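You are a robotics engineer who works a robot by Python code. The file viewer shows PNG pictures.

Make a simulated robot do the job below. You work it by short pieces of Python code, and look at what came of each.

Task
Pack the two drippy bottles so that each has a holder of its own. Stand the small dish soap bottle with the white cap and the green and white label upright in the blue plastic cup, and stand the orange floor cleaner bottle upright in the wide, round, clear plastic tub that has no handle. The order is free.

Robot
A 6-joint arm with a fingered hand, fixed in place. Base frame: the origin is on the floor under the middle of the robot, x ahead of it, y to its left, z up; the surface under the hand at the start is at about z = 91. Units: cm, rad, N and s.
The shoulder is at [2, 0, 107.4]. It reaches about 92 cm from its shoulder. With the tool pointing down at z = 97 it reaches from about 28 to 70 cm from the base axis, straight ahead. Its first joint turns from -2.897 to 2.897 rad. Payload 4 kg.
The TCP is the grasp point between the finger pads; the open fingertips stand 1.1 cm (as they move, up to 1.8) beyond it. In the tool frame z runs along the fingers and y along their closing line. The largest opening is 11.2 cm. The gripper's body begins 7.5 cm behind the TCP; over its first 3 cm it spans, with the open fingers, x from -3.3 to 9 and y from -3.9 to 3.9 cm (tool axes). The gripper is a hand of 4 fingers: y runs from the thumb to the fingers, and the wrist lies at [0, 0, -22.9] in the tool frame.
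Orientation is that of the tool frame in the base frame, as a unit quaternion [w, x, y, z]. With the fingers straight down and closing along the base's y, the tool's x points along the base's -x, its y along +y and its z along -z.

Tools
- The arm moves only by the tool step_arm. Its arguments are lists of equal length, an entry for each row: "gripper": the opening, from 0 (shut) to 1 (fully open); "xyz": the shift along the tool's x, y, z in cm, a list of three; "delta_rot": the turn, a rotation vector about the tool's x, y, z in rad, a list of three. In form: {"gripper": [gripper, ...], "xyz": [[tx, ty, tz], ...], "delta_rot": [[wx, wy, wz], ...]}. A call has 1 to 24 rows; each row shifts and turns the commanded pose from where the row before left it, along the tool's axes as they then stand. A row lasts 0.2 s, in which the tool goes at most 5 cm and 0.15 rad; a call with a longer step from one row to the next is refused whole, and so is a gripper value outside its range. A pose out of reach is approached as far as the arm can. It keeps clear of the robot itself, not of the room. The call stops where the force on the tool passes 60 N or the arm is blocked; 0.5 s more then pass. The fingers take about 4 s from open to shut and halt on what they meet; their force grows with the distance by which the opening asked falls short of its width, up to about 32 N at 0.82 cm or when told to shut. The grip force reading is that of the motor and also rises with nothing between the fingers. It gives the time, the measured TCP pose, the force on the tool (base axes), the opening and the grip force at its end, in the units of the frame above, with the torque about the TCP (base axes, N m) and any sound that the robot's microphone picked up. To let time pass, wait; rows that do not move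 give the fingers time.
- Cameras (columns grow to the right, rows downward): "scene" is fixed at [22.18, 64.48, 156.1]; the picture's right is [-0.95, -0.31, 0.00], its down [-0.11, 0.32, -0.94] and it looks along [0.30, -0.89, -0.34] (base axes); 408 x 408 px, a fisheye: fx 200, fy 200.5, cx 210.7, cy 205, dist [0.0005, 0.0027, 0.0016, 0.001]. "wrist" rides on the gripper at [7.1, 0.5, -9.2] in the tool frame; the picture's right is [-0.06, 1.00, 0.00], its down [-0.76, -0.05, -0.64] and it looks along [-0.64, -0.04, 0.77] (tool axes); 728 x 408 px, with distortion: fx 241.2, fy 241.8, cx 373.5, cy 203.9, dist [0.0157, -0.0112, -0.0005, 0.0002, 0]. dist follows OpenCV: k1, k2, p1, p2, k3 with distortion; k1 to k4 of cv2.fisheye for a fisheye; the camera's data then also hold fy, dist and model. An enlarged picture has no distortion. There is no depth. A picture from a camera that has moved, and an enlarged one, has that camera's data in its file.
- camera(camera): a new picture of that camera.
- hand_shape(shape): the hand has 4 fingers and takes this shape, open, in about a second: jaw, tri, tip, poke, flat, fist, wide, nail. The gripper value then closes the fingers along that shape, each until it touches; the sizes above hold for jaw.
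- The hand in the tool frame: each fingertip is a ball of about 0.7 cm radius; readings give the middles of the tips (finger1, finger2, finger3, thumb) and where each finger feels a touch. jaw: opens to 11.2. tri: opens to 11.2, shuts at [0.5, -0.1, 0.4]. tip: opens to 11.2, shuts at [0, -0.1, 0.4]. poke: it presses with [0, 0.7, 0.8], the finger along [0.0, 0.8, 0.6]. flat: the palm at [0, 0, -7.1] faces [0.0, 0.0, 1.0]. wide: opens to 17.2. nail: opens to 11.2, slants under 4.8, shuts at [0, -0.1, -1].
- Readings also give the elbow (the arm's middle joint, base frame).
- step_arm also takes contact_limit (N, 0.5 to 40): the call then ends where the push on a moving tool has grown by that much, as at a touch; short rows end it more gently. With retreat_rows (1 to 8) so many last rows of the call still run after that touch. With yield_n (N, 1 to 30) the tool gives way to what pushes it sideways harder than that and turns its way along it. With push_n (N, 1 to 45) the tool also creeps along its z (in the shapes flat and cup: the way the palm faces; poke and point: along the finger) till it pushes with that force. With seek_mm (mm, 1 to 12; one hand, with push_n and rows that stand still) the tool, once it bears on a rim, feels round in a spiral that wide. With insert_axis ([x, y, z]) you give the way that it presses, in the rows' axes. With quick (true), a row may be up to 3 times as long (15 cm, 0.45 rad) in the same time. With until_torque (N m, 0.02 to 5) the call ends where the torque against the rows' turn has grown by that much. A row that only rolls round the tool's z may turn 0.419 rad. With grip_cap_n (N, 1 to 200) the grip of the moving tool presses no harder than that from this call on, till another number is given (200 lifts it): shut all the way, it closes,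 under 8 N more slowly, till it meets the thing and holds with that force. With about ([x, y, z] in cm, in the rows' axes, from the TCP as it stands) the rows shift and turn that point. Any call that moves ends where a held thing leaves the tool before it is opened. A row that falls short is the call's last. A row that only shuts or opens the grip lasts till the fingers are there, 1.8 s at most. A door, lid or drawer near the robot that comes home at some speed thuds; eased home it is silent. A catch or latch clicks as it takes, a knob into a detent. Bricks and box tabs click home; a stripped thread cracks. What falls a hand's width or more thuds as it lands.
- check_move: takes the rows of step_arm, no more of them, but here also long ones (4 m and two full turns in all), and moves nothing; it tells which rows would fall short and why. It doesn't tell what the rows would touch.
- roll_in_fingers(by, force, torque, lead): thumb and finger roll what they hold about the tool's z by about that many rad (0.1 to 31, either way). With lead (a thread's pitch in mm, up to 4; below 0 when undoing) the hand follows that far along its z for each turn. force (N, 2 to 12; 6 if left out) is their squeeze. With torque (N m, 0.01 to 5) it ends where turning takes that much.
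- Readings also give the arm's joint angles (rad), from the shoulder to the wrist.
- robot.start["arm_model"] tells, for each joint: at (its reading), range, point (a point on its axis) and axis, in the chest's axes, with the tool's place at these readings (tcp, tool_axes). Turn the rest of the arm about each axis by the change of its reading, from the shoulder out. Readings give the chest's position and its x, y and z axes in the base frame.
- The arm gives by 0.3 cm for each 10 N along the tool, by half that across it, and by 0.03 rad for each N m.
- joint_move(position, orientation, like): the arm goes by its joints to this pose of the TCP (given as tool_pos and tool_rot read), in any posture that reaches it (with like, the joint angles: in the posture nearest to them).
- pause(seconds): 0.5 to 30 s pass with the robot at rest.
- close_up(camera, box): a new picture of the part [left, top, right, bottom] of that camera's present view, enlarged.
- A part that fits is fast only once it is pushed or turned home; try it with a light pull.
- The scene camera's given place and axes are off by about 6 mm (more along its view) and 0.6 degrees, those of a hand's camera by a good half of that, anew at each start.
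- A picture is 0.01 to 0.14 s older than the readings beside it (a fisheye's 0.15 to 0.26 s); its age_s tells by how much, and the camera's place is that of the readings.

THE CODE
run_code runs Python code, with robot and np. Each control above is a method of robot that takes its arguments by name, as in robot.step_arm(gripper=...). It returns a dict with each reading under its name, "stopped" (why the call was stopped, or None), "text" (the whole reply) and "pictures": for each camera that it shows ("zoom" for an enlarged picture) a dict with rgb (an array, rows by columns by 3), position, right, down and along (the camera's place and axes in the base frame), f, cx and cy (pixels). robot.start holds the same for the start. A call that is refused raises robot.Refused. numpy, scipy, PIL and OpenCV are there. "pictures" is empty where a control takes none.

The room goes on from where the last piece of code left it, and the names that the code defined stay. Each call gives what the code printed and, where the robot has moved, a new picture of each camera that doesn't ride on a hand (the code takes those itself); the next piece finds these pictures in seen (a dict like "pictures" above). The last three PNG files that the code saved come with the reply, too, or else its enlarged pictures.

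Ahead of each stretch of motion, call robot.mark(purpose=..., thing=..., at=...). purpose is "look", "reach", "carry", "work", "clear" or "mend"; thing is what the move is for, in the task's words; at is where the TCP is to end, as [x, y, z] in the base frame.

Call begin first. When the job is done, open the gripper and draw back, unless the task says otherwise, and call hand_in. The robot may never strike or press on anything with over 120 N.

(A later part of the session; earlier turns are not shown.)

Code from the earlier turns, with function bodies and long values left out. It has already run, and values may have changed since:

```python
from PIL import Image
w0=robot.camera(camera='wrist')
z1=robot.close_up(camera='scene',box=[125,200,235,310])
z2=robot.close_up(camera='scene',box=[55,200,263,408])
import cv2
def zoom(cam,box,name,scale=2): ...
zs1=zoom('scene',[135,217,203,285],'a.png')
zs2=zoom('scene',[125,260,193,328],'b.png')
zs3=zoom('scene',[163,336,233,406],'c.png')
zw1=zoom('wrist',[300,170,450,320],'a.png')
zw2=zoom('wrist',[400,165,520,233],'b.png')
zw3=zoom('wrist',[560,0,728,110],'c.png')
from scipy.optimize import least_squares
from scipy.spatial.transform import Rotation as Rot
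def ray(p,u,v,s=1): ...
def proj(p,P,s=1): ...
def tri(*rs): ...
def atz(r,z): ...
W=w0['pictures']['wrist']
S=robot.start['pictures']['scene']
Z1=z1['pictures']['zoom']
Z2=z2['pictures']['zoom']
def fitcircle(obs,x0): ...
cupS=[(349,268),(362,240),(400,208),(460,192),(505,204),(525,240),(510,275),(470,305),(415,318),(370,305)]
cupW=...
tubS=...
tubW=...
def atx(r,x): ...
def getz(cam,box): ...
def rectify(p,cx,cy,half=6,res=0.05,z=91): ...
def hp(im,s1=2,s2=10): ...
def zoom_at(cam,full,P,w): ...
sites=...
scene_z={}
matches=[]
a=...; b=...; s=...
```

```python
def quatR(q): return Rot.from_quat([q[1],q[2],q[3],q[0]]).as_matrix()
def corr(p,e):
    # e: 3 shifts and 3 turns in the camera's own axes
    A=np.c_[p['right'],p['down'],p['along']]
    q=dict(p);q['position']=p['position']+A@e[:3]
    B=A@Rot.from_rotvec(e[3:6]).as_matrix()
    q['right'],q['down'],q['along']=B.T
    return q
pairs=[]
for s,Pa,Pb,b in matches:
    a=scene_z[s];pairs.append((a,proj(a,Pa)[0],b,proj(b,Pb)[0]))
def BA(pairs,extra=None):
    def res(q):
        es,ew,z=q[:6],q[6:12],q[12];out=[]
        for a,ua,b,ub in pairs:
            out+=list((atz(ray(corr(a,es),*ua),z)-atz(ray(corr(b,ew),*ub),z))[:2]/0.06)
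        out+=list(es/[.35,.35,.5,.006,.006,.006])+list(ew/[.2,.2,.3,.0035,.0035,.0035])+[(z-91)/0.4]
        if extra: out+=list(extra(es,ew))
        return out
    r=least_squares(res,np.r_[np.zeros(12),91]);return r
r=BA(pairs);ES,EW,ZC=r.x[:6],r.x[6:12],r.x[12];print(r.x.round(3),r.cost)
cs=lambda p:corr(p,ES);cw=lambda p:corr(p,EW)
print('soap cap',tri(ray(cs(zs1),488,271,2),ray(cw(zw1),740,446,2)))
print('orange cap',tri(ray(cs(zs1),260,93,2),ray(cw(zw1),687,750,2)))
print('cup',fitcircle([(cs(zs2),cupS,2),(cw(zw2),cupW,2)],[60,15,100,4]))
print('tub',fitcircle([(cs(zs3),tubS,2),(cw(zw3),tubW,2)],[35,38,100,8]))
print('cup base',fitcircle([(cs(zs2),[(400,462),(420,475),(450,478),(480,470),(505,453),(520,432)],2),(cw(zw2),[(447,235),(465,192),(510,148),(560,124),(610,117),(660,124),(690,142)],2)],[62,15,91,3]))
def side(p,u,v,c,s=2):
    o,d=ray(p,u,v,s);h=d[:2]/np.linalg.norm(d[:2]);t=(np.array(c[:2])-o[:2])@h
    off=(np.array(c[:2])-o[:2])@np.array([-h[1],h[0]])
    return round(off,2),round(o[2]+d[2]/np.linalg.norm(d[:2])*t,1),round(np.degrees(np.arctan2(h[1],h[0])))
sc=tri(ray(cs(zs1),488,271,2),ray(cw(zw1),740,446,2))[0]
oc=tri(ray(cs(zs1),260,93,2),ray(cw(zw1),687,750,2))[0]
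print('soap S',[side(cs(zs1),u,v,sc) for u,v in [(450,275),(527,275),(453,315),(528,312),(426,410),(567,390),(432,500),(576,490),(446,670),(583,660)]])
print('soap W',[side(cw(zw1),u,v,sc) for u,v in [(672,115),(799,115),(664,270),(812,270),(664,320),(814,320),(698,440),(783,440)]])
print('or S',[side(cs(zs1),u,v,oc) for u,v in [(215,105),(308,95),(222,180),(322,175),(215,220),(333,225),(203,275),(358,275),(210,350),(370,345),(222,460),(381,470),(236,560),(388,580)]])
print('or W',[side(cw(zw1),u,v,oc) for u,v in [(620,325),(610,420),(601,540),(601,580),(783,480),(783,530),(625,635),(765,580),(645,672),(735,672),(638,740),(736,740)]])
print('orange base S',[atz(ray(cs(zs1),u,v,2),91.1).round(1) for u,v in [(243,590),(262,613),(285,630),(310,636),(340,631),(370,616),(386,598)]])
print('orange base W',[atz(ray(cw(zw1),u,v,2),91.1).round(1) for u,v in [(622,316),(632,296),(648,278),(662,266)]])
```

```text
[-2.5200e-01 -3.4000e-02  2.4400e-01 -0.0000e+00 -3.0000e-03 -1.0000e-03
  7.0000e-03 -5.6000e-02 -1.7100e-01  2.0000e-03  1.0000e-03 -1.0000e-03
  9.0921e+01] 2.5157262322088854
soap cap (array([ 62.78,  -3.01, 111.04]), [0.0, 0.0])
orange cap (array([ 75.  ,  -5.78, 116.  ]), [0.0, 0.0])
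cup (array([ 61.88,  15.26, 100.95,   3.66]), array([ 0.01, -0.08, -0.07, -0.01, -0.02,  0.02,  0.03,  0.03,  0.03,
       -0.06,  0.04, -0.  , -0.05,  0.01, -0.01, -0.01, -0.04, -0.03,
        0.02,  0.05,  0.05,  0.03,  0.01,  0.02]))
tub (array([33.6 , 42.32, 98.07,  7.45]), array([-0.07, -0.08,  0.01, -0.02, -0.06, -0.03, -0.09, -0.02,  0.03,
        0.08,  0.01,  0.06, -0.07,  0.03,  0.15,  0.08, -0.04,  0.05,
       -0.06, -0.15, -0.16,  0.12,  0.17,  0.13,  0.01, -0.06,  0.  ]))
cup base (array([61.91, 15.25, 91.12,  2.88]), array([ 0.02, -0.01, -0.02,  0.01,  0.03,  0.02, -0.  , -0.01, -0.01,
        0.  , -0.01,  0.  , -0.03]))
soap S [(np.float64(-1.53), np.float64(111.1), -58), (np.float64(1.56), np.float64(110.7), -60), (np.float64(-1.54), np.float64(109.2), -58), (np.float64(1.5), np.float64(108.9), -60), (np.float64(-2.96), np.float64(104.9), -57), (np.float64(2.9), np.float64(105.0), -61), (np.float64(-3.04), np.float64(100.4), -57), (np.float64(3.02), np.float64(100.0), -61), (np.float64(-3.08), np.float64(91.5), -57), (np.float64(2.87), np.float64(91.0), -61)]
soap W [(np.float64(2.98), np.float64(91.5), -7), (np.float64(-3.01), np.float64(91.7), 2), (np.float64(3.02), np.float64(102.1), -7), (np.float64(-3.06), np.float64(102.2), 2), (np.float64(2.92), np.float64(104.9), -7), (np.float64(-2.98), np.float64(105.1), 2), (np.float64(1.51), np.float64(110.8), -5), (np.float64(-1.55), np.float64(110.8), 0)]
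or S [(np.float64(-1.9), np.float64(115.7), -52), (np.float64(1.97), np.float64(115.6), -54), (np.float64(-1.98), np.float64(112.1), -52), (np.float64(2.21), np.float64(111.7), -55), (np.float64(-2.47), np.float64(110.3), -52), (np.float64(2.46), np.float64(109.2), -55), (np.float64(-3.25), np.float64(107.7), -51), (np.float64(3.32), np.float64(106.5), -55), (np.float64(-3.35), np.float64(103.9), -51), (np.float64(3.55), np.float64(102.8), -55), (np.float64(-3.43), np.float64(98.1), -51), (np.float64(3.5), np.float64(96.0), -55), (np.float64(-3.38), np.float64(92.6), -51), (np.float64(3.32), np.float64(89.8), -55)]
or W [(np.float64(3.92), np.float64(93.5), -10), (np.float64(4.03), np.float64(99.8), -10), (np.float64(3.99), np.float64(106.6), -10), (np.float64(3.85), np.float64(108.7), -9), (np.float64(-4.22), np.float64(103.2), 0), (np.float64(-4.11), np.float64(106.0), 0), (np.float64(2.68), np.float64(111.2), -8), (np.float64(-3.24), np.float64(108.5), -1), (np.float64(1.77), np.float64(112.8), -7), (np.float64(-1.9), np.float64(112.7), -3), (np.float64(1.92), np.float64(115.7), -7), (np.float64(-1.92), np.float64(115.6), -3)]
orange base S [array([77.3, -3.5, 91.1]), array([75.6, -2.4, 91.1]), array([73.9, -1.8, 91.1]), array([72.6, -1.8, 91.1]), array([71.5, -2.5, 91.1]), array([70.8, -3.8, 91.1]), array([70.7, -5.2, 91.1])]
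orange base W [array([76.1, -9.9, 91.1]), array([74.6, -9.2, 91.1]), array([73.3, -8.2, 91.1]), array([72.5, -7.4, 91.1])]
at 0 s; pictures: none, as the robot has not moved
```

```python
cc=[61.89,15.26]
f=lambda L:[tuple(float(x) for x in t) for t in L]
print('cup S',f([side(cs(zs2),u,v,cc) for u,v in [(352,290),(372,370),(394,450),(525,260),(524,340),(523,415)]]))
print('cup W',f([side(cw(zw2),u,v,cc) for u,v in [(446,255),(473,400),(505,560),(700,152),(790,290),(885,425)]]))
# heading of the orange bottle: the label edges are symmetric about its long axis
# front label edge nearest the robot, seen by both cameras
print('label corner top',tri(ray(cs(zs1),355,345,2),ray(cw(zw1),720,452,2)))
print('label corner bot',tri(ray(cs(zs1),368,492,2),ray(cw(zw1),722,337,2)))
# fit superellipse to silhouettes
sil=[(-51,3.4),(-55,3.5),(-10,4.0),(0,4.22)]
basepts=np.array([[77.3,-3.5],[75.6,-2.4],[73.9,-1.8],[72.6,-1.8],[71.5,-2.5],[70.8,-3.8],[70.7,-5.2],[76.1,-9.9],[74.6,-9.2],[73.3,-8.2],[72.5,-7.4]])
def shape(a,b,th,n):
    t=np.linspace(0,2*np.pi,720);x=a*np.sign(np.cos(t))*abs(np.cos(t))**(2/n);y=b*np.sign(np.sin(t))*abs(np.sin(t))**(2/n)
    return np.c_[x*np.cos(th)-y*np.sin(th),x*np.sin(th)+y*np.cos(th)]
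for n in (2.5,3,4):
    def res(q):
        P=shape(*q[:3],n);out=[]
        for az,w in sil:
            az=np.radians(az);out.append(3*((P@[-np.sin(az),np.cos(az)]).max()-w))
        for b in basepts-oc[:2]:
            x=b@[np.cos(q[2]),np.sin(q[2])];y=b@[-np.sin(q[2]),np.cos(q[2])]
            out.append(np.linalg.norm(b)*(1-q[3]/(abs(x/q[0])**n+abs(y/q[1])**n)**(1/n)))
        return out
    r=least_squares(res,[4.6,3.2,-0.7,1]);print(n,r.x.round(2),np.degrees(r.x[2]),r.cost)
AM=robot.start['arm_model'];CH=np.array(robot.start['chest position'])
def fk(q):
    R=np.eye(3);t=np.zeros(3);pts=[]
    for i in range(7):
        ax=np.array(AM['axis'][i]);p=np.array(AM['point'][i]);pts.append(R@p+t+CH)
        if not ax.any():continue
        Ri=Rot.from_rotvec(ax/np.linalg.norm(ax)*(q[i]-AM['at'][i])).as_matrix()
        t=t+R@(p-Ri@p);R=R@Ri
    return R@np.array(AM['tcp'])+t+CH,R@np.array(AM['tool_axes']).T,np.array(pts)
def ik(P,R,q0):
    def res(q):
        p,r,_=fk(q);return np.r_[p-P,30*Rot.from_matrix(r@R.T).as_rotvec(),q[2]]
    r=least_squares(res,q0);return r.x,r.cost
def ori(az,pitch):
    az,pitch=np.radians(az),np.radians(pitch)
    z=np.array([np.cos(az)*np.cos(pitch),np.sin(az)*np.cos(pitch),-np.sin(pitch)])
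    y=np.array([-np.sin(az),np.cos(az),0]);return np.c_[np.cross(y,z),y,z]
q=np.array(AM['at'])
for name,P,az,pi in [('pre',[53,-2.5,108],-3,20),('grasp',[63.3,-3,103],-3,20),('lift',[63.3,-3,116],-3,20),('over',[62.4,15.4,116],14,20),('in',[62.4,15.4,103.5],14,20),('in',[62.4,15.4,103.5],-3,20),
   ('pre2',[67,0.5,108],-38,25),('g2',[75.8,-6.4,103],-38,25),('lift2',[75.8,-6.4,114],-38,25),('mid',[55,0,114],0,25),('mid',[44,20,114],25,25),('tub',[34,43,114],53,25),('tub',[34,43,103.5],53,25)]:
    q,c=ik(np.array(P),ori(az,pi),q);pts=fk(q)[2];print(name,q.round(2),round(c,3),'elbow',pts[3].round(0),'w',pts[4].round(0),pts[5].round(0))
_=zoom('wrist',[205,160,365,350],'a.png');_=zoom('wrist',[400,110,620,360],'b.png')
```

```text
cup S [(-3.64, 100.2, -48.0), (-3.31, 95.7, -48.0), (-2.89, 90.8, -49.0), (3.59, 99.5, -55.0), (3.19, 95.0, -54.0), (2.79, 90.7, -54.0)]
cup W [(2.83, 90.4, 20.0), (3.25, 95.2, 20.0), (3.61, 100.0, 19.0), (-2.74, 90.3, 28.0), (-3.14, 95.5, 29.0), (-3.59, 100.0, 30.0)]
label corner top (array([ 70.35,  -4.2 , 105.25]), [0.04, 0.04])
label corner bot (array([70.52, -4.09, 97.95]), [0.24, 0.24])
2.5 [ 4.93  3.19 -0.69  0.96] -39.62588486752213 0.07215616267436228
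3 [ 4.73  3.08 -0.68  0.97] -38.817052896637456 0.09343843462756478
4 [ 4.48  2.93 -0.66  1.  ] -38.04296626696755 0.1958022771847911
pre [ 0.04  0.33 -0.    2.48  0.01 -0.89 -1.56] 0.0 elbow [ 18.  -1. 143.] w [ 29.  -1. 123.] [ 32.  -1. 116.]
grasp [ 0.05  0.6  -0.    2.16  0.01 -0.84 -1.56] 0.0 elbow [ 27.  -1. 137.] w [ 39.  -2. 118.] [ 42.  -2. 111.]
lift [ 0.05  0.33 -0.    2.04  0.01 -0.46 -1.57] 0.0 elbow [ 18.  -1. 143.] w [ 36.  -2. 129.] [ 42.  -2. 124.]
over [-0.25  0.35  0.    2.01  0.01 -0.44 -1.56] 0.0 elbow [ 18.   4. 143.] w [ 36.   9. 129.] [ 42.  10. 124.]
in [-0.26  0.6   0.    2.12  0.02 -0.8  -1.56] 0.0 elbow [ 26.   6. 137.] w [ 38.  10. 118.] [ 42.  10. 111.]
in [-0.52  0.66  0.    2.06  0.67 -0.62 -0.92] 0.0 elbow [ 25.  13. 136.] w [ 36.  20. 117.] [ 41.  17. 111.]
pre2 [-0.39  0.71  0.    1.65  0.91 -0.02 -0.9 ] 0.0 elbow [ 28.  11. 134.] w [ 45.  18. 121.] [ 51.  13. 118.]
g2 [-0.2   0.93 -0.    1.32  0.76 -0.05 -1.07] 0.0 elbow [ 35.   7. 128.] w [ 54.  11. 116.] [ 59.   6. 113.]
lift2 [-0.2   0.8  -0.    1.2   0.77  0.14 -1.25] 0.0 elbow [ 32.   6. 132.] w [ 53.  11. 126.] [ 59.   6. 124.]
mid [ 0.    0.18 -0.    2.3  -0.   -0.47 -1.57] 0.0 elbow [ 13.   0. 145.] w [ 29.  -0. 130.] [ 34.   0. 124.]
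mid [-0.46  0.04 -0.    2.49  0.02 -0.52 -1.55] 0.0 elbow [  7.   2. 146.] w [ 21.   9. 130.] [ 25.  11. 124.]
tub [-0.94  0.19  0.    2.28  0.02 -0.46 -1.56] 0.0 elbow [  9.   9. 145.] w [ 19.  23. 130.] [ 22.  26. 124.]
tub [-0.94  0.45 -0.    2.39  0.02 -0.83 -1.55] 0.0 elbow [ 14.  16. 141.] w [ 20.  25. 121.] [ 22.  26. 113.]
a.png 2.16 times; it has an f, cx and cy of its own 521.5 554.5 94.5 (409, 728, 3) [ 0.6421 -0.0403 -0.7656]
b.png 1.64 times; it has an f, cx and cy of its own 395.1 140.2 152.8 (409, 728, 3) [ 0.6421 -0.0403 -0.7656]
at 0 s; pictures: a.png, b.png
```

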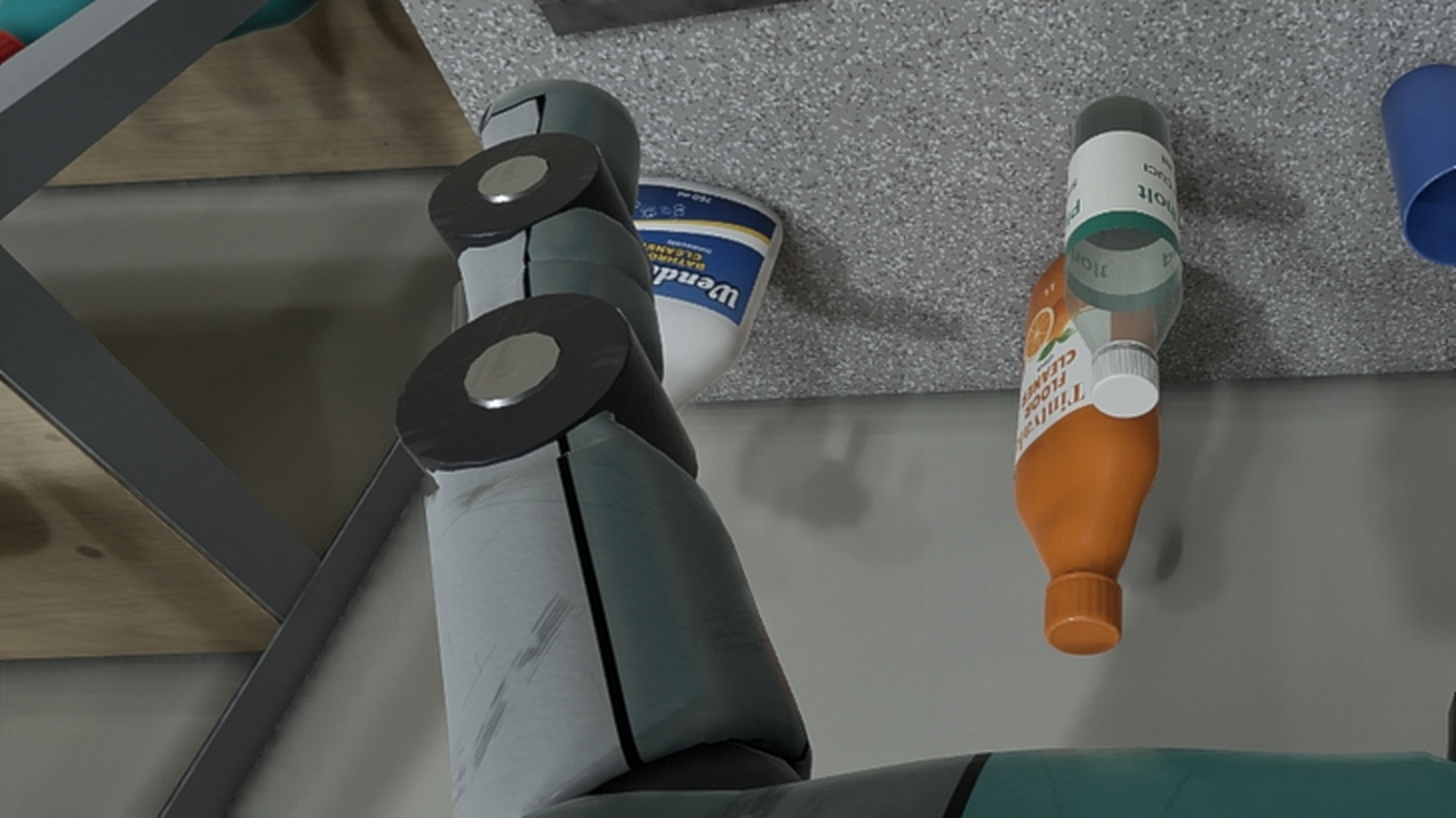

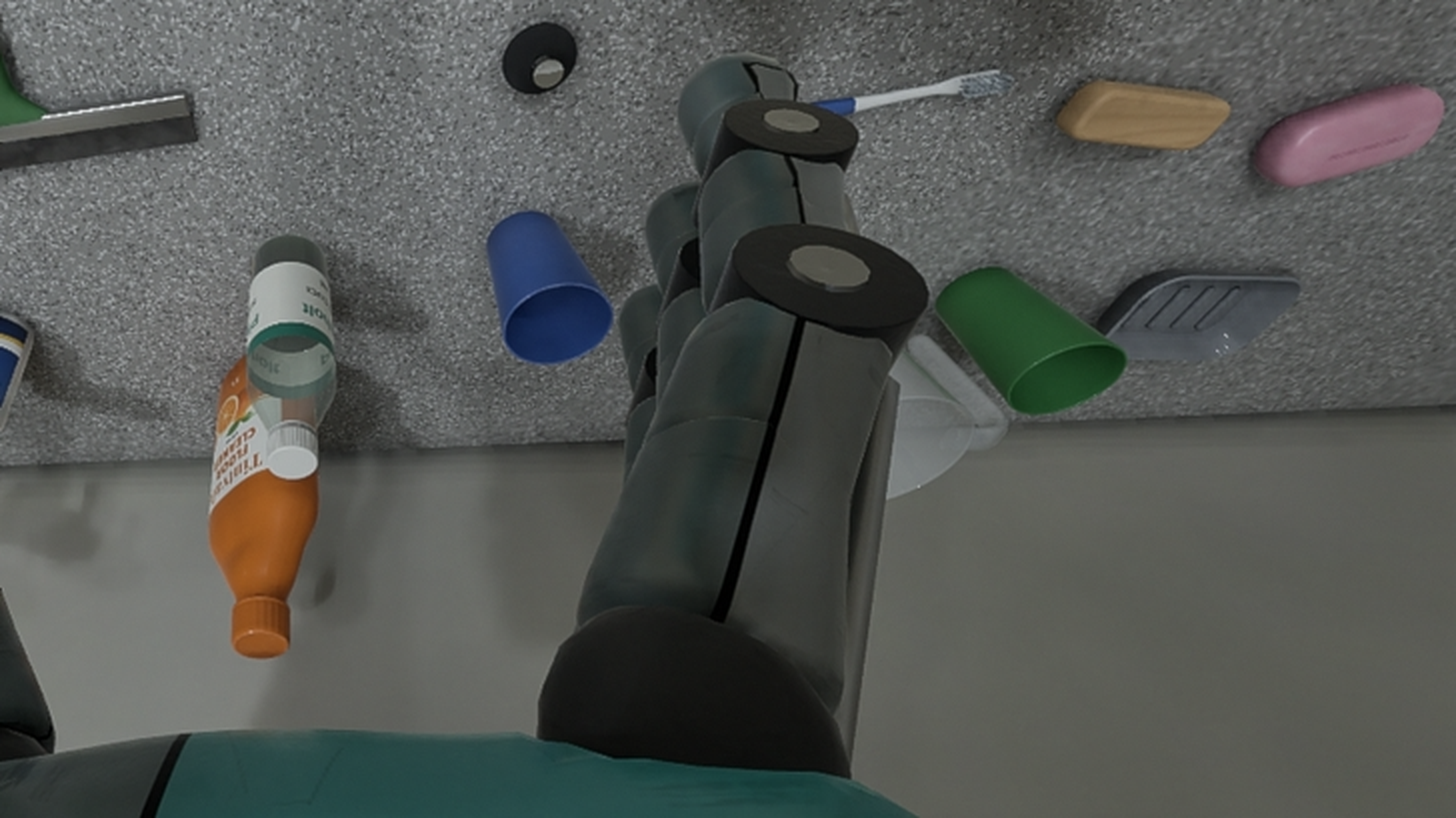

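```python
from scipy.spatial.transform import Slerp
from scipy.interpolate import CubicSpline, PchipInterpolator
last=robot.start
def pose(r=None):
    r=r or last;return np.array(r['tool_pos'],float),quatR(r['tool_rot'])
def rows(poses,grips,frm=None):
    p,R=frm or pose();xyz=[];dr=[]
    for P,Q in poses:
        xyz.append((R.T@(P-p)).round(4).tolist());dr.append(Rot.from_matrix(R.T@Q).as_rotvec().round(5).tolist());p,R=P,Q
    if np.isscalar(grips):grips=[grips]*len(xyz)
    return dict(gripper=[float(g) for g in grips],xyz=xyz,delta_rot=dr)
def ease(n,a=0.25):
    t=(np.arange(n)+.5)/n;v=np.minimum(1,np.minimum(t,1-t)/a);return np.cumsum(v)/v.sum()
def line(P,Q,n,frm=None,a=0.25):
    p,R=frm or pose();sl=Slerp([0,1],Rot.from_matrix([R,Q]))
    return [(p+(np.array(P)-p)*s,sl(min(s,1)).as_matrix()) for s in ease(n,a)]
def run(rw,**k):
    global last
    last=robot.step_arm(**rw,**k);print(last['text']);return last
def links(poses):
    q=np.array(last['joint angles'])
    for P,Q in poses:
        q,c=ik(P,Q,q);pts=fk(q)[2];print(P.round(1),q.round(2),'el',pts[3].round(0),'w',pts[4].round(0),pts[5].round(0))
R1=ori(-2.8,20)
G1=np.array([sc[0]+0.2,sc[1]+0.03,102.7])
pre1=G1-7.5*R1[:,2]
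ps=line(pre1,R1,14)
rw=rows(ps,np.linspace(1,0.85,15)[1:])
ck=robot.check_move(**rw);print(ck['text'])
links(ps)
hand0=zoom('scene',[215,150,283,218],'a.png')
```

```text
every row is in reach
fingertips at the last pose, as now bent (base frame): [[56.2, 3.5, 103.3], [56.8, 3.5, 105.1], [57.5, 3.5, 106.9], [56.0, -9.1, 105.2]]
[ 32.9  -1.9 131.7] [ 0.06 -0.06  0.    1.49  0.03  1.7  -1.66] el [  3.  -0. 146.] w [ 25.  -1. 153.] [ 33.  -2. 155.]
[ 33.8  -1.9 130.6] [ 0.04 -0.08 -0.    1.54  0.11  1.61 -1.71] el [  3.  -0. 146.] w [ 25.  -1. 153.] [ 32.  -2. 153.]
[ 35.4  -2.  128.8] [ 0.1  -0.09 -0.    1.62 -0.14  1.46 -1.53] el [  2.   0. 146.] w [ 24.  -2. 151.] [ 32.  -2. 151.]
[ 37.6  -2.  126.3] [ 0.08 -0.11 -0.    1.75 -0.05  1.25 -1.59] el [  1.   0. 146.] w [ 24.  -2. 149.] [ 32.  -2. 148.]
[ 39.8  -2.1 123.7] [ 0.08 -0.12  0.    1.86 -0.04  1.02 -1.6 ] el [  1.   0. 146.] w [ 24.  -2. 146.] [ 31.  -2. 145.]
[ 42.1  -2.2 121.2] [ 0.07 -0.12 -0.    1.98 -0.03  0.78 -1.6 ] el [  1.   0. 146.] w [ 24.  -2. 144.] [ 31.  -2. 141.]
[ 44.3  -2.3 118.7] [ 0.07 -0.09  0.    2.09 -0.03  0.53 -1.6 ] el [  2.   0. 146.] w [ 24.  -2. 141.] [ 31.  -2. 137.]
[ 46.5  -2.3 116.1] [ 0.07 -0.05  0.    2.19 -0.02  0.27 -1.6 ] el [  4.  -0. 146.] w [ 25.  -2. 137.] [ 31.  -2. 133.]
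[ 48.7  -2.4 113.6] [ 0.06  0.02  0.    2.28 -0.02 -0.   -1.6 ] el [  7.  -0. 146.] w [ 26.  -2. 134.] [ 32.  -2. 129.]
[ 50.9  -2.5 111.1] [ 0.06  0.12 -0.    2.35 -0.02 -0.29 -1.59] el [ 11.  -1. 146.] w [ 27.  -2. 130.] [ 32.  -2. 124.]
[ 53.1  -2.5 108.5] [ 0.06  0.25  0.    2.39 -0.01 -0.57 -1.59] el [ 15.  -1. 144.] w [ 29.  -2. 126.] [ 33.  -2. 119.]
[ 54.7  -2.6 106.7] [ 0.05  0.36 -0.    2.4  -0.01 -0.78 -1.58] el [ 19.  -1. 143.] w [ 31.  -2. 123.] [ 34.  -2. 116.]
[ 55.6  -2.6 105.6] [ 0.05  0.42  0.    2.4  -0.   -0.89 -1.57] el [ 21.  -1. 141.] w [ 32.  -2. 121.] [ 34.  -2. 114.]
[ 55.9  -2.6 105.3] [ 0.05  0.45 -0.    2.4  -0.   -0.93 -1.57] el [ 22.  -1. 141.] w [ 32.  -1. 121.] [ 34.  -2. 113.]
a.png 5.56 times; it has an f, cx and cy of its own 1112.0 -23.9 329.9 (408, 408, 3) [ 0.2962 -0.8931 -0.3386]
at 0 s; pictures: scene, a.png
```

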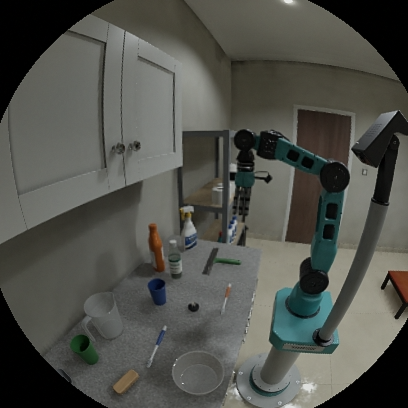

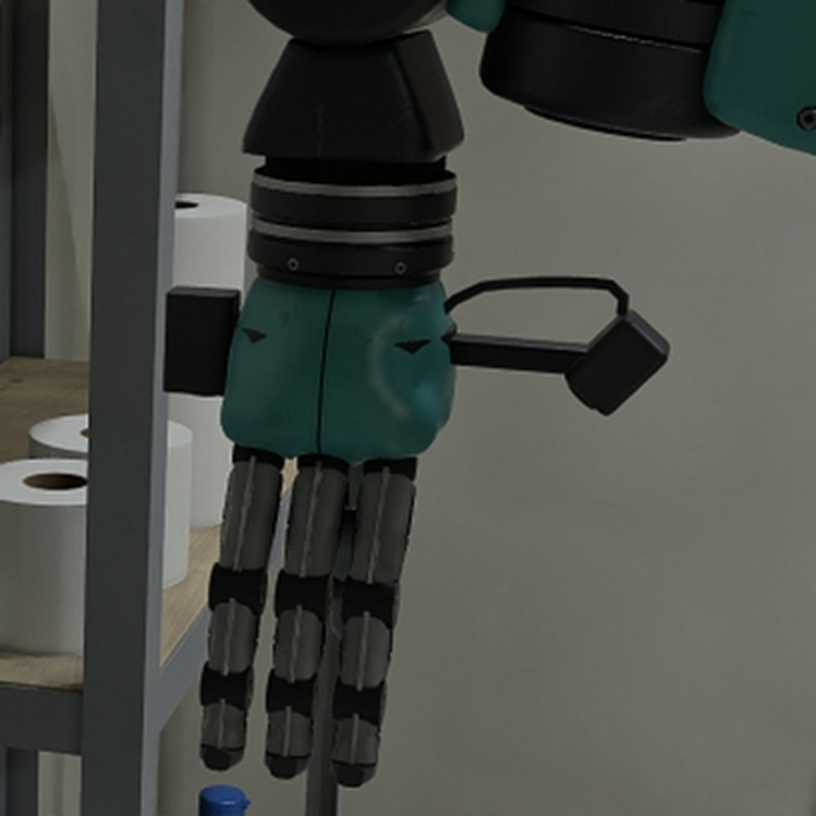

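```python
robot.mark(purpose='reach',thing='small dish soap bottle',at=G1.tolist())
run(rw)
W1=robot.camera(camera='wrist')['pictures']['wrist']
Image.fromarray(W1['rgb']).resize((1456,816),Image.LANCZOS).save('a.png')
zs4=zoom('scene',[150,222,218,290],'b.png')
r1=last
p,R=pose();tips=p+np.array(last['fingertips'])@R.T
print(tips.round(2));print(proj(cs(zs4),tips,2).round());print(proj(cw(W1),tips,2).round())
print(proj(cw(W1),[sc,[sc[0],sc[1],102],oc,[*cc,101]],2).round())
```

```text
clock: 3.2
tool_pos: [55.91, -2.72, 105.48]
tool_rot: [0.573, 0.021, 0.819, -0.014]
contact_force: [0.6, -0.1, 0.0]
wrist_torque: [0.02, 0.0, 0.02]
grip_width: 9.61
finger_force: 0.1
shape: jaw
fingertips: [[1.97, 5.45, 0.51], [0.05, 5.46, 0.5], [-1.85, 5.46, 0.45], [0.01, -5.57, 0.29]]
joint angles: [0.052, 0.443, 0.0, 2.396, -0.007, -0.918, -1.578]
elbow: [22.1, -0.82, 140.91]
joints allow a turn about the tool's z of: [4.538, -1.396]
chest position: [0.11, -0.0, 107.45]
chest axes: [[1.0, 0.0, 0.0], [0.0, 1.0, 0.0001], [0.0, -0.0001, 1.0]]
b.png 5.34 times; it has an f, cx and cy of its own 1068.8 361.5 -91.3 (408, 408, 3) [ 0.2962 -0.8931 -0.3386]
[[ 55.99   2.74 103.46]
 [ 56.64   2.71 105.27]
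 [ 57.24   2.68 107.07]
 [ 55.9   -8.3  105.36]]
[[408. 492.]
 [391. 449.]
 [375. 406.]
 [523. 301.]]
[[984. 303.]
 [965. 374.]
 [950. 433.]
 [523. 403.]]
[[ 758.  473.]
 [ 744.  243.]
 [ 730.  456.]
 [1349.  172.]]
at 3 s; pictures: scene, a.png, b.png
```

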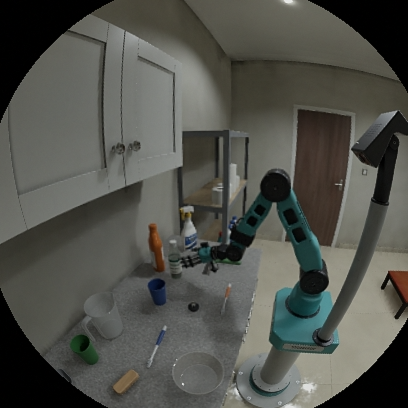

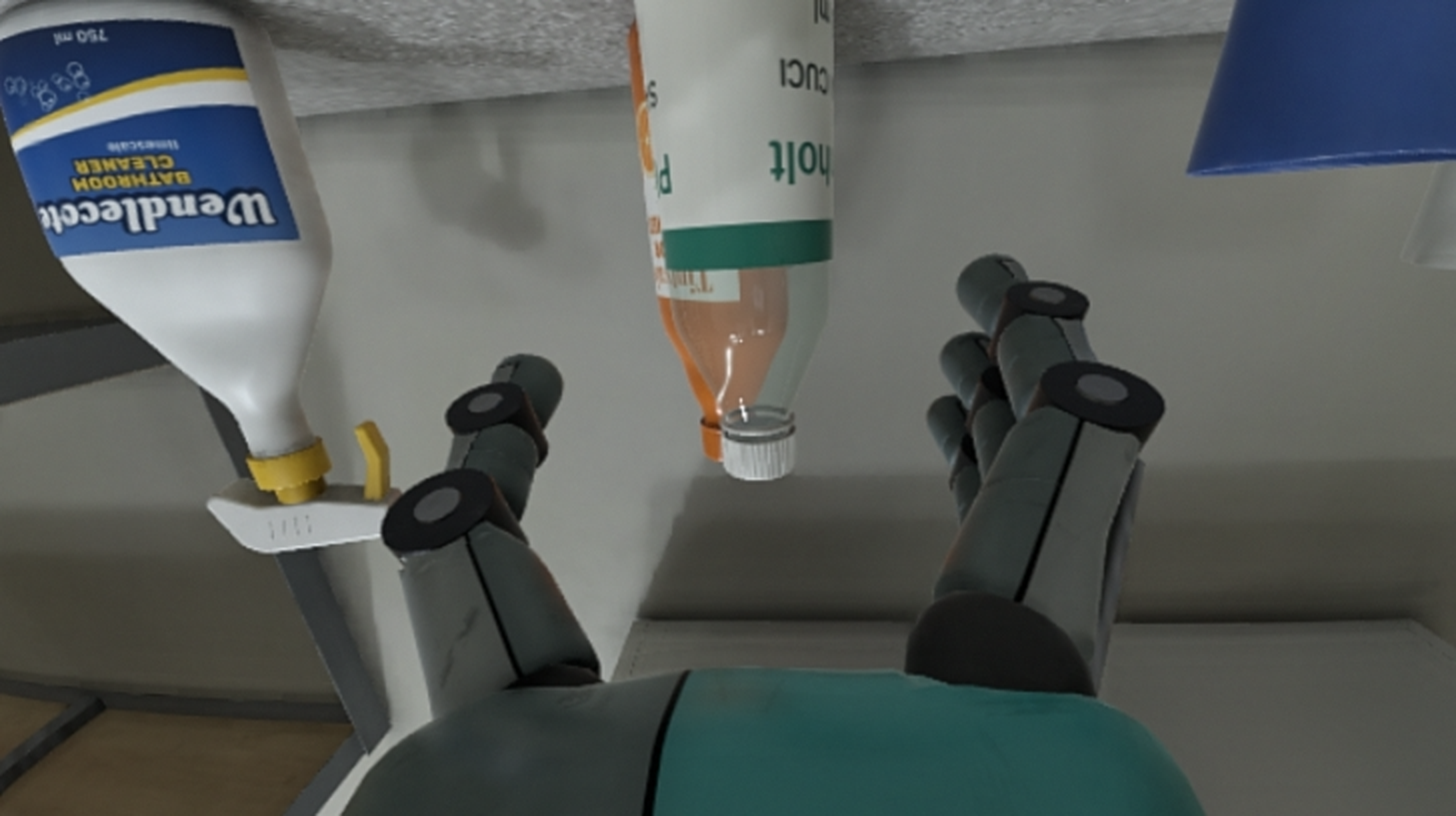

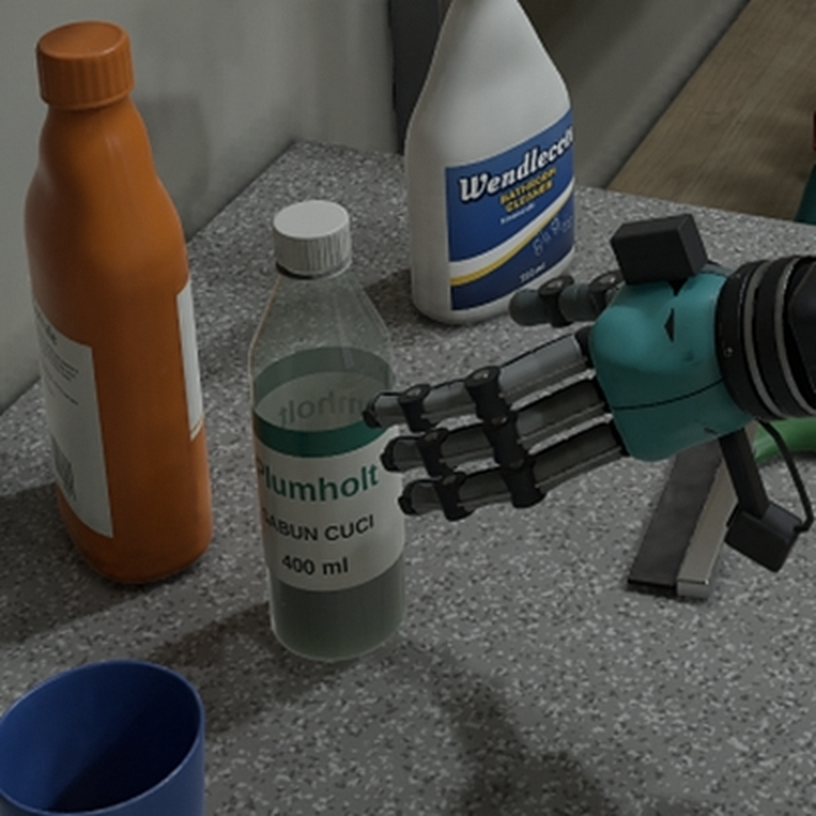

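```python
print('soap',f([side(cw(W1),u,v,sc) for u,v in [(637,20),(835,20),(665,250),(832,240),(670,300),(829,305),(723,460),(795,460)]]))
print('cup',f([side(cw(W1),u,v,cc) for u,v in [(1187,172),(1211,90),(1234,5)]]))
tipS=[(413,498),(394,455),(377,411),(526,307)];tipW=[(993,291),(969,362),(952,421),(527,390)]
def sideraw(p,u,v,c,s=2):
    o,d=ray(p,u,v,s);h=d[:2]/np.linalg.norm(d[:2]);return (np.array(c[:2])-o[:2])@np.array([-h[1],h[0]])
def triraw(*rs):
    A=np.zeros((3,3));b=np.zeros(3)
    for o,d in rs:
        M=np.eye(3)-np.outer(d,d);A+=M;b+=M@o
    return np.linalg.solve(A,b)
def extra(es,ew):
    out=list((proj(corr(zs4,es),tips,2)-tipS).ravel()/6)+list((proj(corr(W1,ew),tips,2)-tipW).ravel()/8)
    s_=triraw(ray(corr(zs1,es),488,271,2),ray(corr(zw1,ew),740,446,2))
    out+=list((proj(corr(W1,ew),s_,2)[0]-[759.5,469])/[2,5])
    return out
r=BA(pairs,extra);print(r.x.round(3),r.cost)
ES,EW,ZC=r.x[:6],r.x[6:12],r.x[12]
sc=triraw(ray(cs(zs1),488,271,2),ray(cw(zw1),740,446,2));oc=triraw(ray(cs(zs1),260,93,2),ray(cw(zw1),687,750,2))
cup=fitcircle([(cs(zs2),cupS,2),(cw(zw2),cupW,2)],[60,15,100,4])[0];tub=fitcircle([(cs(zs3),tubS,2),(cw(zw3),tubW,2)],[35,38,100,8])[0]
print(sc,oc,cup,tub)
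print('soap',f([side(cw(W1),u,v,sc) for u,v in [(637,20),(835,20),(665,250),(832,240),(670,300),(829,305),(723,460),(795,460)]]))
print('cup',f([side(cw(W1),u,v,cup) for u,v in [(1187,172),(1211,90),(1234,5)]]))
print('cabinet',[atx(ray(cw(W1),u,v,2),86.5).round(1) for u,v in [(637,617),(1415,620)]])
```

```text
soap [(2.84, 95.5, -14.0), (-3.13, 95.9, 6.0), (2.77, 102.1, -13.0), (-3.05, 102.1, 5.0), (2.8, 103.7, -13.0), (-2.95, 104.3, 5.0), (1.38, 110.3, -9.0), (-1.57, 110.5, 1.0)]
cup [(3.82, 100.6, 36.0), (3.65, 98.2, 36.0), (3.5, 96.0, 36.0)]
[-3.0800e-01 -1.9700e-01  3.6300e-01  0.0000e+00 -4.0000e-03 -1.0000e-03
 -1.0000e-01  1.7800e-01 -1.4300e-01  2.0000e-03  2.0000e-03 -2.0000e-03
  9.1067e+01] 4.285429207758456
[ 62.96272719  -3.08340841 111.18330622] [ 75.18294974  -5.83372876 116.14100944] [ 62.04  15.18 101.09   3.66] [33.73 42.2  98.21  7.45]
soap [(2.94, 95.7, -14.0), (-3.11, 96.1, 6.0), (2.86, 102.3, -13.0), (-3.04, 102.3, 5.0), (2.88, 104.0, -13.0), (-2.94, 104.5, 5.0), (1.45, 110.6, -9.0), (-1.54, 110.8, 1.0)]
cup [(3.72, 100.8, 36.0), (3.55, 98.4, 36.0), (3.4, 96.1, 36.0)]
cabinet [array([ 86.5, -19.3, 141.1]), array([ 86.5,  59.9, 141.5])]
at 3 s; pictures: none, as the robot has not moved
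```

```python
G1=np.array([63.1,-2.98,102.8])
run(rows(line(G1,R1,6),np.linspace(0.85,0.72,7)[1:]))
run(rows([pose()]*2,0.4),grip_cap_n=20)
r2=last
W2=robot.camera(camera='wrist')['pictures']['wrist']
Image.fromarray(W2['rgb']).resize((1456,816),Image.LANCZOS).save('a.png')
zs5=zoom('scene',[145,222,213,290],'b.png')
```

```text
clock: 4.9
tool_pos: [63.1, -2.92, 102.69]
tool_rot: [0.574, 0.017, 0.819, -0.016]
contact_force: [0.5, 0.1, 0.1]
wrist_torque: [0.02, 0.01, 0.0]
grip_width: 7.78
finger_force: 0.1
shape: jaw
fingertips: [[1.93, 4.67, 0.39], [-0.09, 4.61, 0.42], [-1.87, 4.57, 0.38], [0.02, -4.66, 0.25]]
joint angles: [0.042, 0.609, 0.0, 2.157, 0.014, -0.846, -1.564]
elbow: [27.42, -1.08, 136.97]
joints allow a turn about the tool's z of: [4.538, -1.396]
chest position: [0.11, 0.01, 107.45]
chest axes: [[1.0, 0.0, 0.0], [0.0, 1.0, 0.0], [0.0, 0.0, 1.0]]
clock: 6.4
tool_pos: [63.08, -2.9, 102.69]
tool_rot: [0.573, 0.018, 0.819, -0.016]
contact_force: [-0.6, 0.8, 1.1]
mean force: [-0.08, 0.3, 0.22]
wrist_torque: [0.08, 0.01, -0.03]
grip_width: 5.11
finger_force: 19.5
shape: jaw
fingertips: [[1.98, 3.1, 0.35], [0.11, 3.08, 0.43], [-1.98, 2.93, 0.37], [-0.01, -3.62, 0.24]]
touch: [[1.93, 2.64, 0.45], [0.05, 2.62, 0.46], [-1.91, 2.5, 0.18], [-0.06, -3.2, 0.36]]
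joint angles: [0.042, 0.607, 0.0, 2.157, 0.014, -0.846, -1.564]
elbow: [27.27, -1.02, 137.21]
joints allow a turn about the tool's z of: [4.538, -1.396]
chest position: [0.11, 0.01, 107.45]
chest axes: [[1.0, 0.0, 0.0], [0.0, 1.0, 0.0], [0.0, 0.0, 1.0]]
b.png 5.31 times; it has an f, cx and cy of its own 1061.6 390.3 -90.7 (408, 408, 3) [ 0.2962 -0.8931 -0.3386]
at 6 s; pictures: scene, a.png, b.png
```

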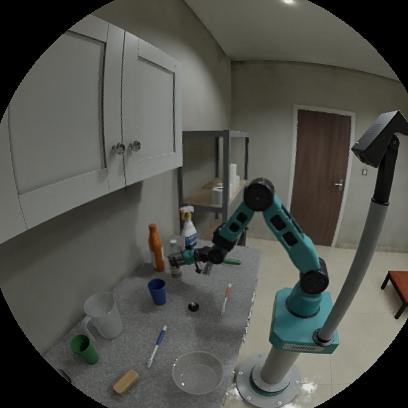

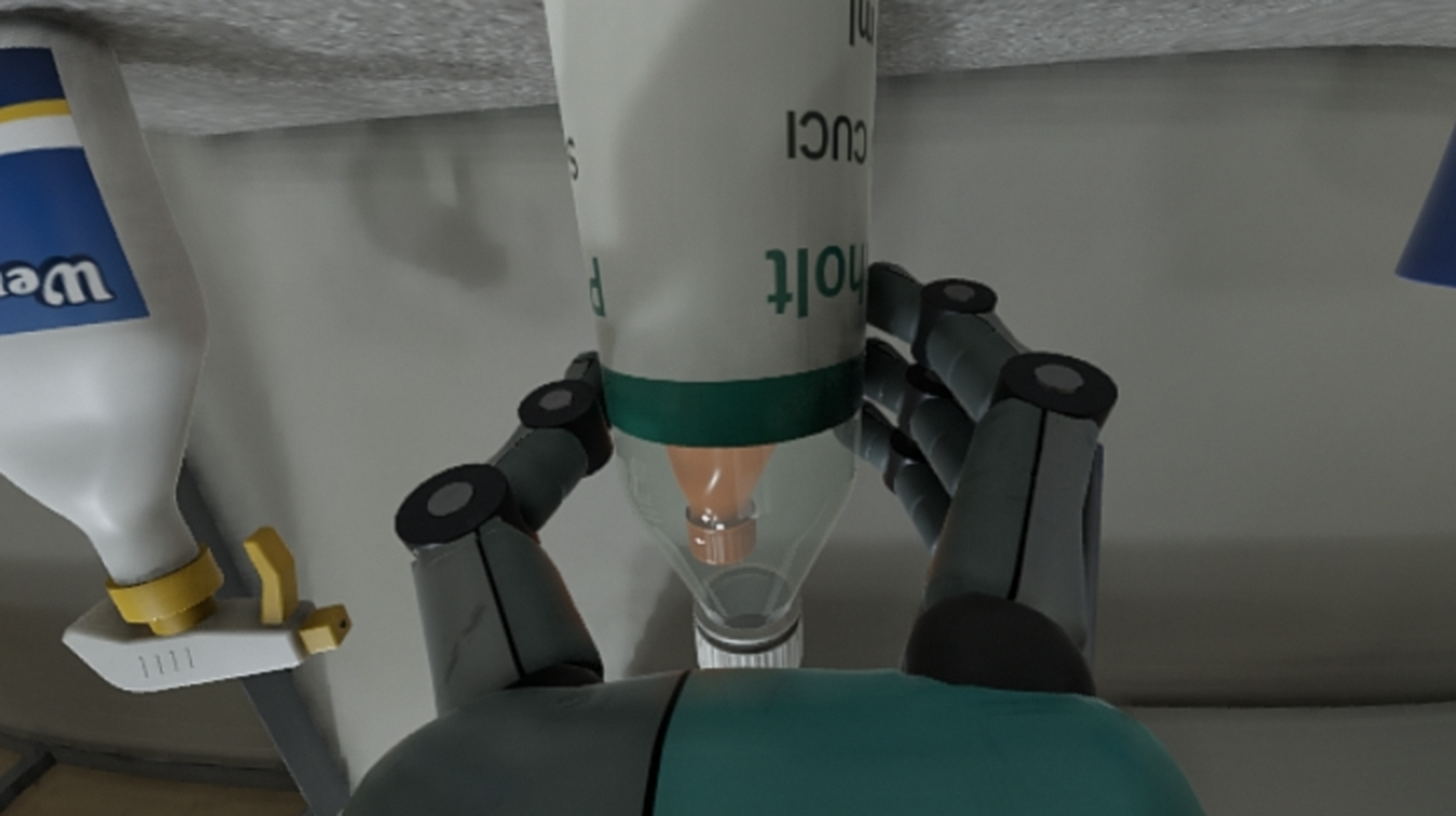

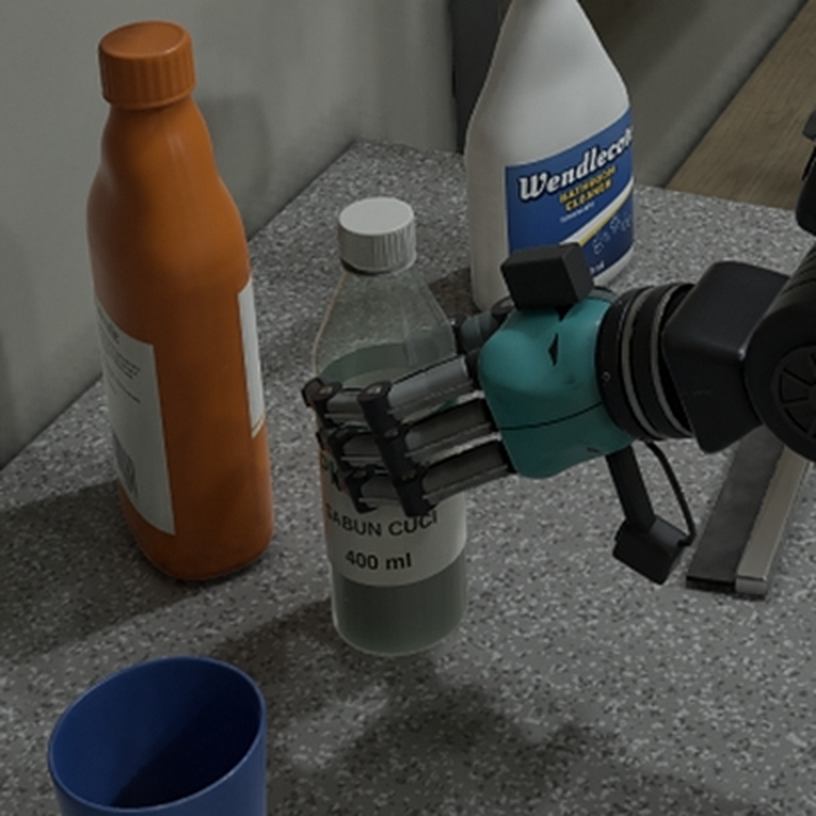

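```python
def fitaxis(obs,x0,tilt=False,z0=100):
    # obs: (picture, u, v, sign, radius or None): silhouette points of an upright cylinder
    def res(q):
        a=np.array([q[3],q[4],1.]) if tilt else np.array([0,0,1.]);c=np.array([q[0],q[1],z0]);out=[]
        for p,u,v,rad in obs:
            o,d=ray(p,u,v,2);n=np.cross(a,d);n/=np.linalg.norm(n)
            out.append(abs((c-o)@n)-(rad or q[2]))
        return out
    r=least_squares(res,list(x0)+([0,0] if tilt else []));return r.x.round(3),r.fun.round(2)
obs=[(cw(W2),u,v,None) for u,v in [(546,20),(878,20),(575,200),(871,200),(601,365),(864,355)]]+[(cs(zs5),u,v,None) for u,v in [(330,590),(467,580)]]+[(cs(zs5),338,220,1.54),(cs(zs5),415,220,1.54),(cw(W2),697,655,1.53),(cw(W2),803,650,1.53)]
print(fitaxis(obs,[63,-3.2,3],True))
b0=fitaxis(obs,[63,-3.2,3]);print(b0)
p,R=pose();bot_t=R.T@(np.array([b0[0][0],b0[0][1],ZC])-p);print(bot_t)
def bez(ctrl,Q,n,frm=None,a=0.25,rs=(0,1)):
    p,R=frm or pose();C=np.array([p]+list(ctrl),float);sl=Slerp([0,1],Rot.from_matrix([R,Q]))
    from scipy.special import comb
    t=np.linspace(0,1,400)[:,None];m=len(C)-1
    P=sum(comb(m,i)*t**i*(1-t)**(m-i)*C[i] for i in range(m+1))
    L=np.r_[0,np.cumsum(np.linalg.norm(np.diff(P,axis=0),axis=1))];L/=L[-1]
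    return [(np.array([np.interp(s,L,P[:,k]) for k in range(3)]),sl(np.clip((s-rs[0])/(rs[1]-rs[0]),0,1)).as_matrix()) for s in ease(n,a)]
R2=ori(10,20)
O1=np.array([cup[0],cup[1],cup[2]+2.0])-R2@bot_t
ps=bez([p+[0,0,11],p+[0,0,15],O1+[0,-8,2],O1],R2,16,rs=(0.25,1))
for P,Q in ps:
    b=P+Q@bot_t;print(b.round(1),round(np.hypot(*(b[:2]-cup[:2])),1))
assert all((P+Q@bot_t)[2]>cup[2]+1.5 for P,Q in ps if np.hypot(*((P+Q@bot_t)[:2]-cup[:2]))<9)
robot.mark(purpose='carry',thing='small dish soap bottle into the blue plastic cup',at=(O1-[0,0,10]).tolist())
run(rows(ps+[ps[-1]]*2,0.35))
r3=last
W3=robot.camera(camera='wrist')['pictures']['wrist']
Image.fromarray(W3['rgb']).resize((1456,816),Image.LANCZOS).save('a.png')
zs6=zoom('scene',[114,227,196,309],'b.png',3)
```

```text
(array([ 6.2942e+01, -3.1650e+00,  3.0020e+00, -9.0000e-03, -6.0000e-03]), array([ 0.04,  0.02,  0.01,  0.02, -0.01, -0.01, -0.03, -0.04,  0.02,
        0.  ,  0.03,  0.02]))
(array([62.924, -3.177,  2.996]), array([-0.01,  0.06, -0.01,  0.04, -0.  , -0.01,  0.08, -0.14, -0.08,
        0.1 ,  0.1 , -0.03]))
[10.97007898 -0.21926084  3.84893854]
[62.9 -3.2 91.4] 18.4
[62.9 -3.2 92.3] 18.4
[62.9 -3.2 93.8] 18.4
[62.9 -3.1 95.9] 18.3
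[62.9 -2.9 98.3] 18.1
[ 62.9  -2.3 100.6] 17.5
[ 62.8  -1.  102.6] 16.2
[ 62.6   1.  103.9] 14.2
[ 62.5   3.3 104.4] 11.9
[ 62.3   5.7 104.5] 9.5
[ 62.2   8.1 104.4] 7.1
[ 62.1  10.5 104.1] 4.7
[ 62.1  12.5 103.7] 2.6
[ 62.   14.  103.4] 1.2
[ 62.   14.9 103.2] 0.3
[ 62.   15.2 103.1] 0.0
clock: 10.1
tool_pos: [62.17, 15.49, 114.69]
tool_rot: [0.573, -0.07, 0.815, 0.05]
contact_force: [0.4, -0.7, -3.1]
mean force: [0.38, -0.12, -2.53]
wrist_torque: [-0.03, 0.01, 0.01]
grip_width: 5.12
finger_force: 19.3
shape: jaw
fingertips: [[1.98, 3.1, 0.35], [0.11, 3.08, 0.43], [-1.98, 2.93, 0.37], [-0.01, -3.62, 0.24]]
touch: [[1.89, 2.67, 0.36], [0.01, 2.59, 0.39], [-1.8, 2.51, 0.2], [0.03, -3.23, 0.24]]
joint angles: [-0.323, 0.375, 0.0, 2.03, 0.157, -0.48, -1.445]
elbow: [18.86, 5.59, 142.21]
joints allow a turn about the tool's z of: [4.363, -1.571]
chest position: [0.11, 0.01, 107.45]
chest axes: [[1.0, 0.0, 0.0], [0.0, 1.0, 0.0], [0.0, 0.0, 1.0]]
b.png 3.95 times; it has an f, cx and cy of its own 790.6 463.7 -87.5 (408, 408, 3) [ 0.2962 -0.8931 -0.3386]
at 10 s; pictures: scene, a.png, b.png
```

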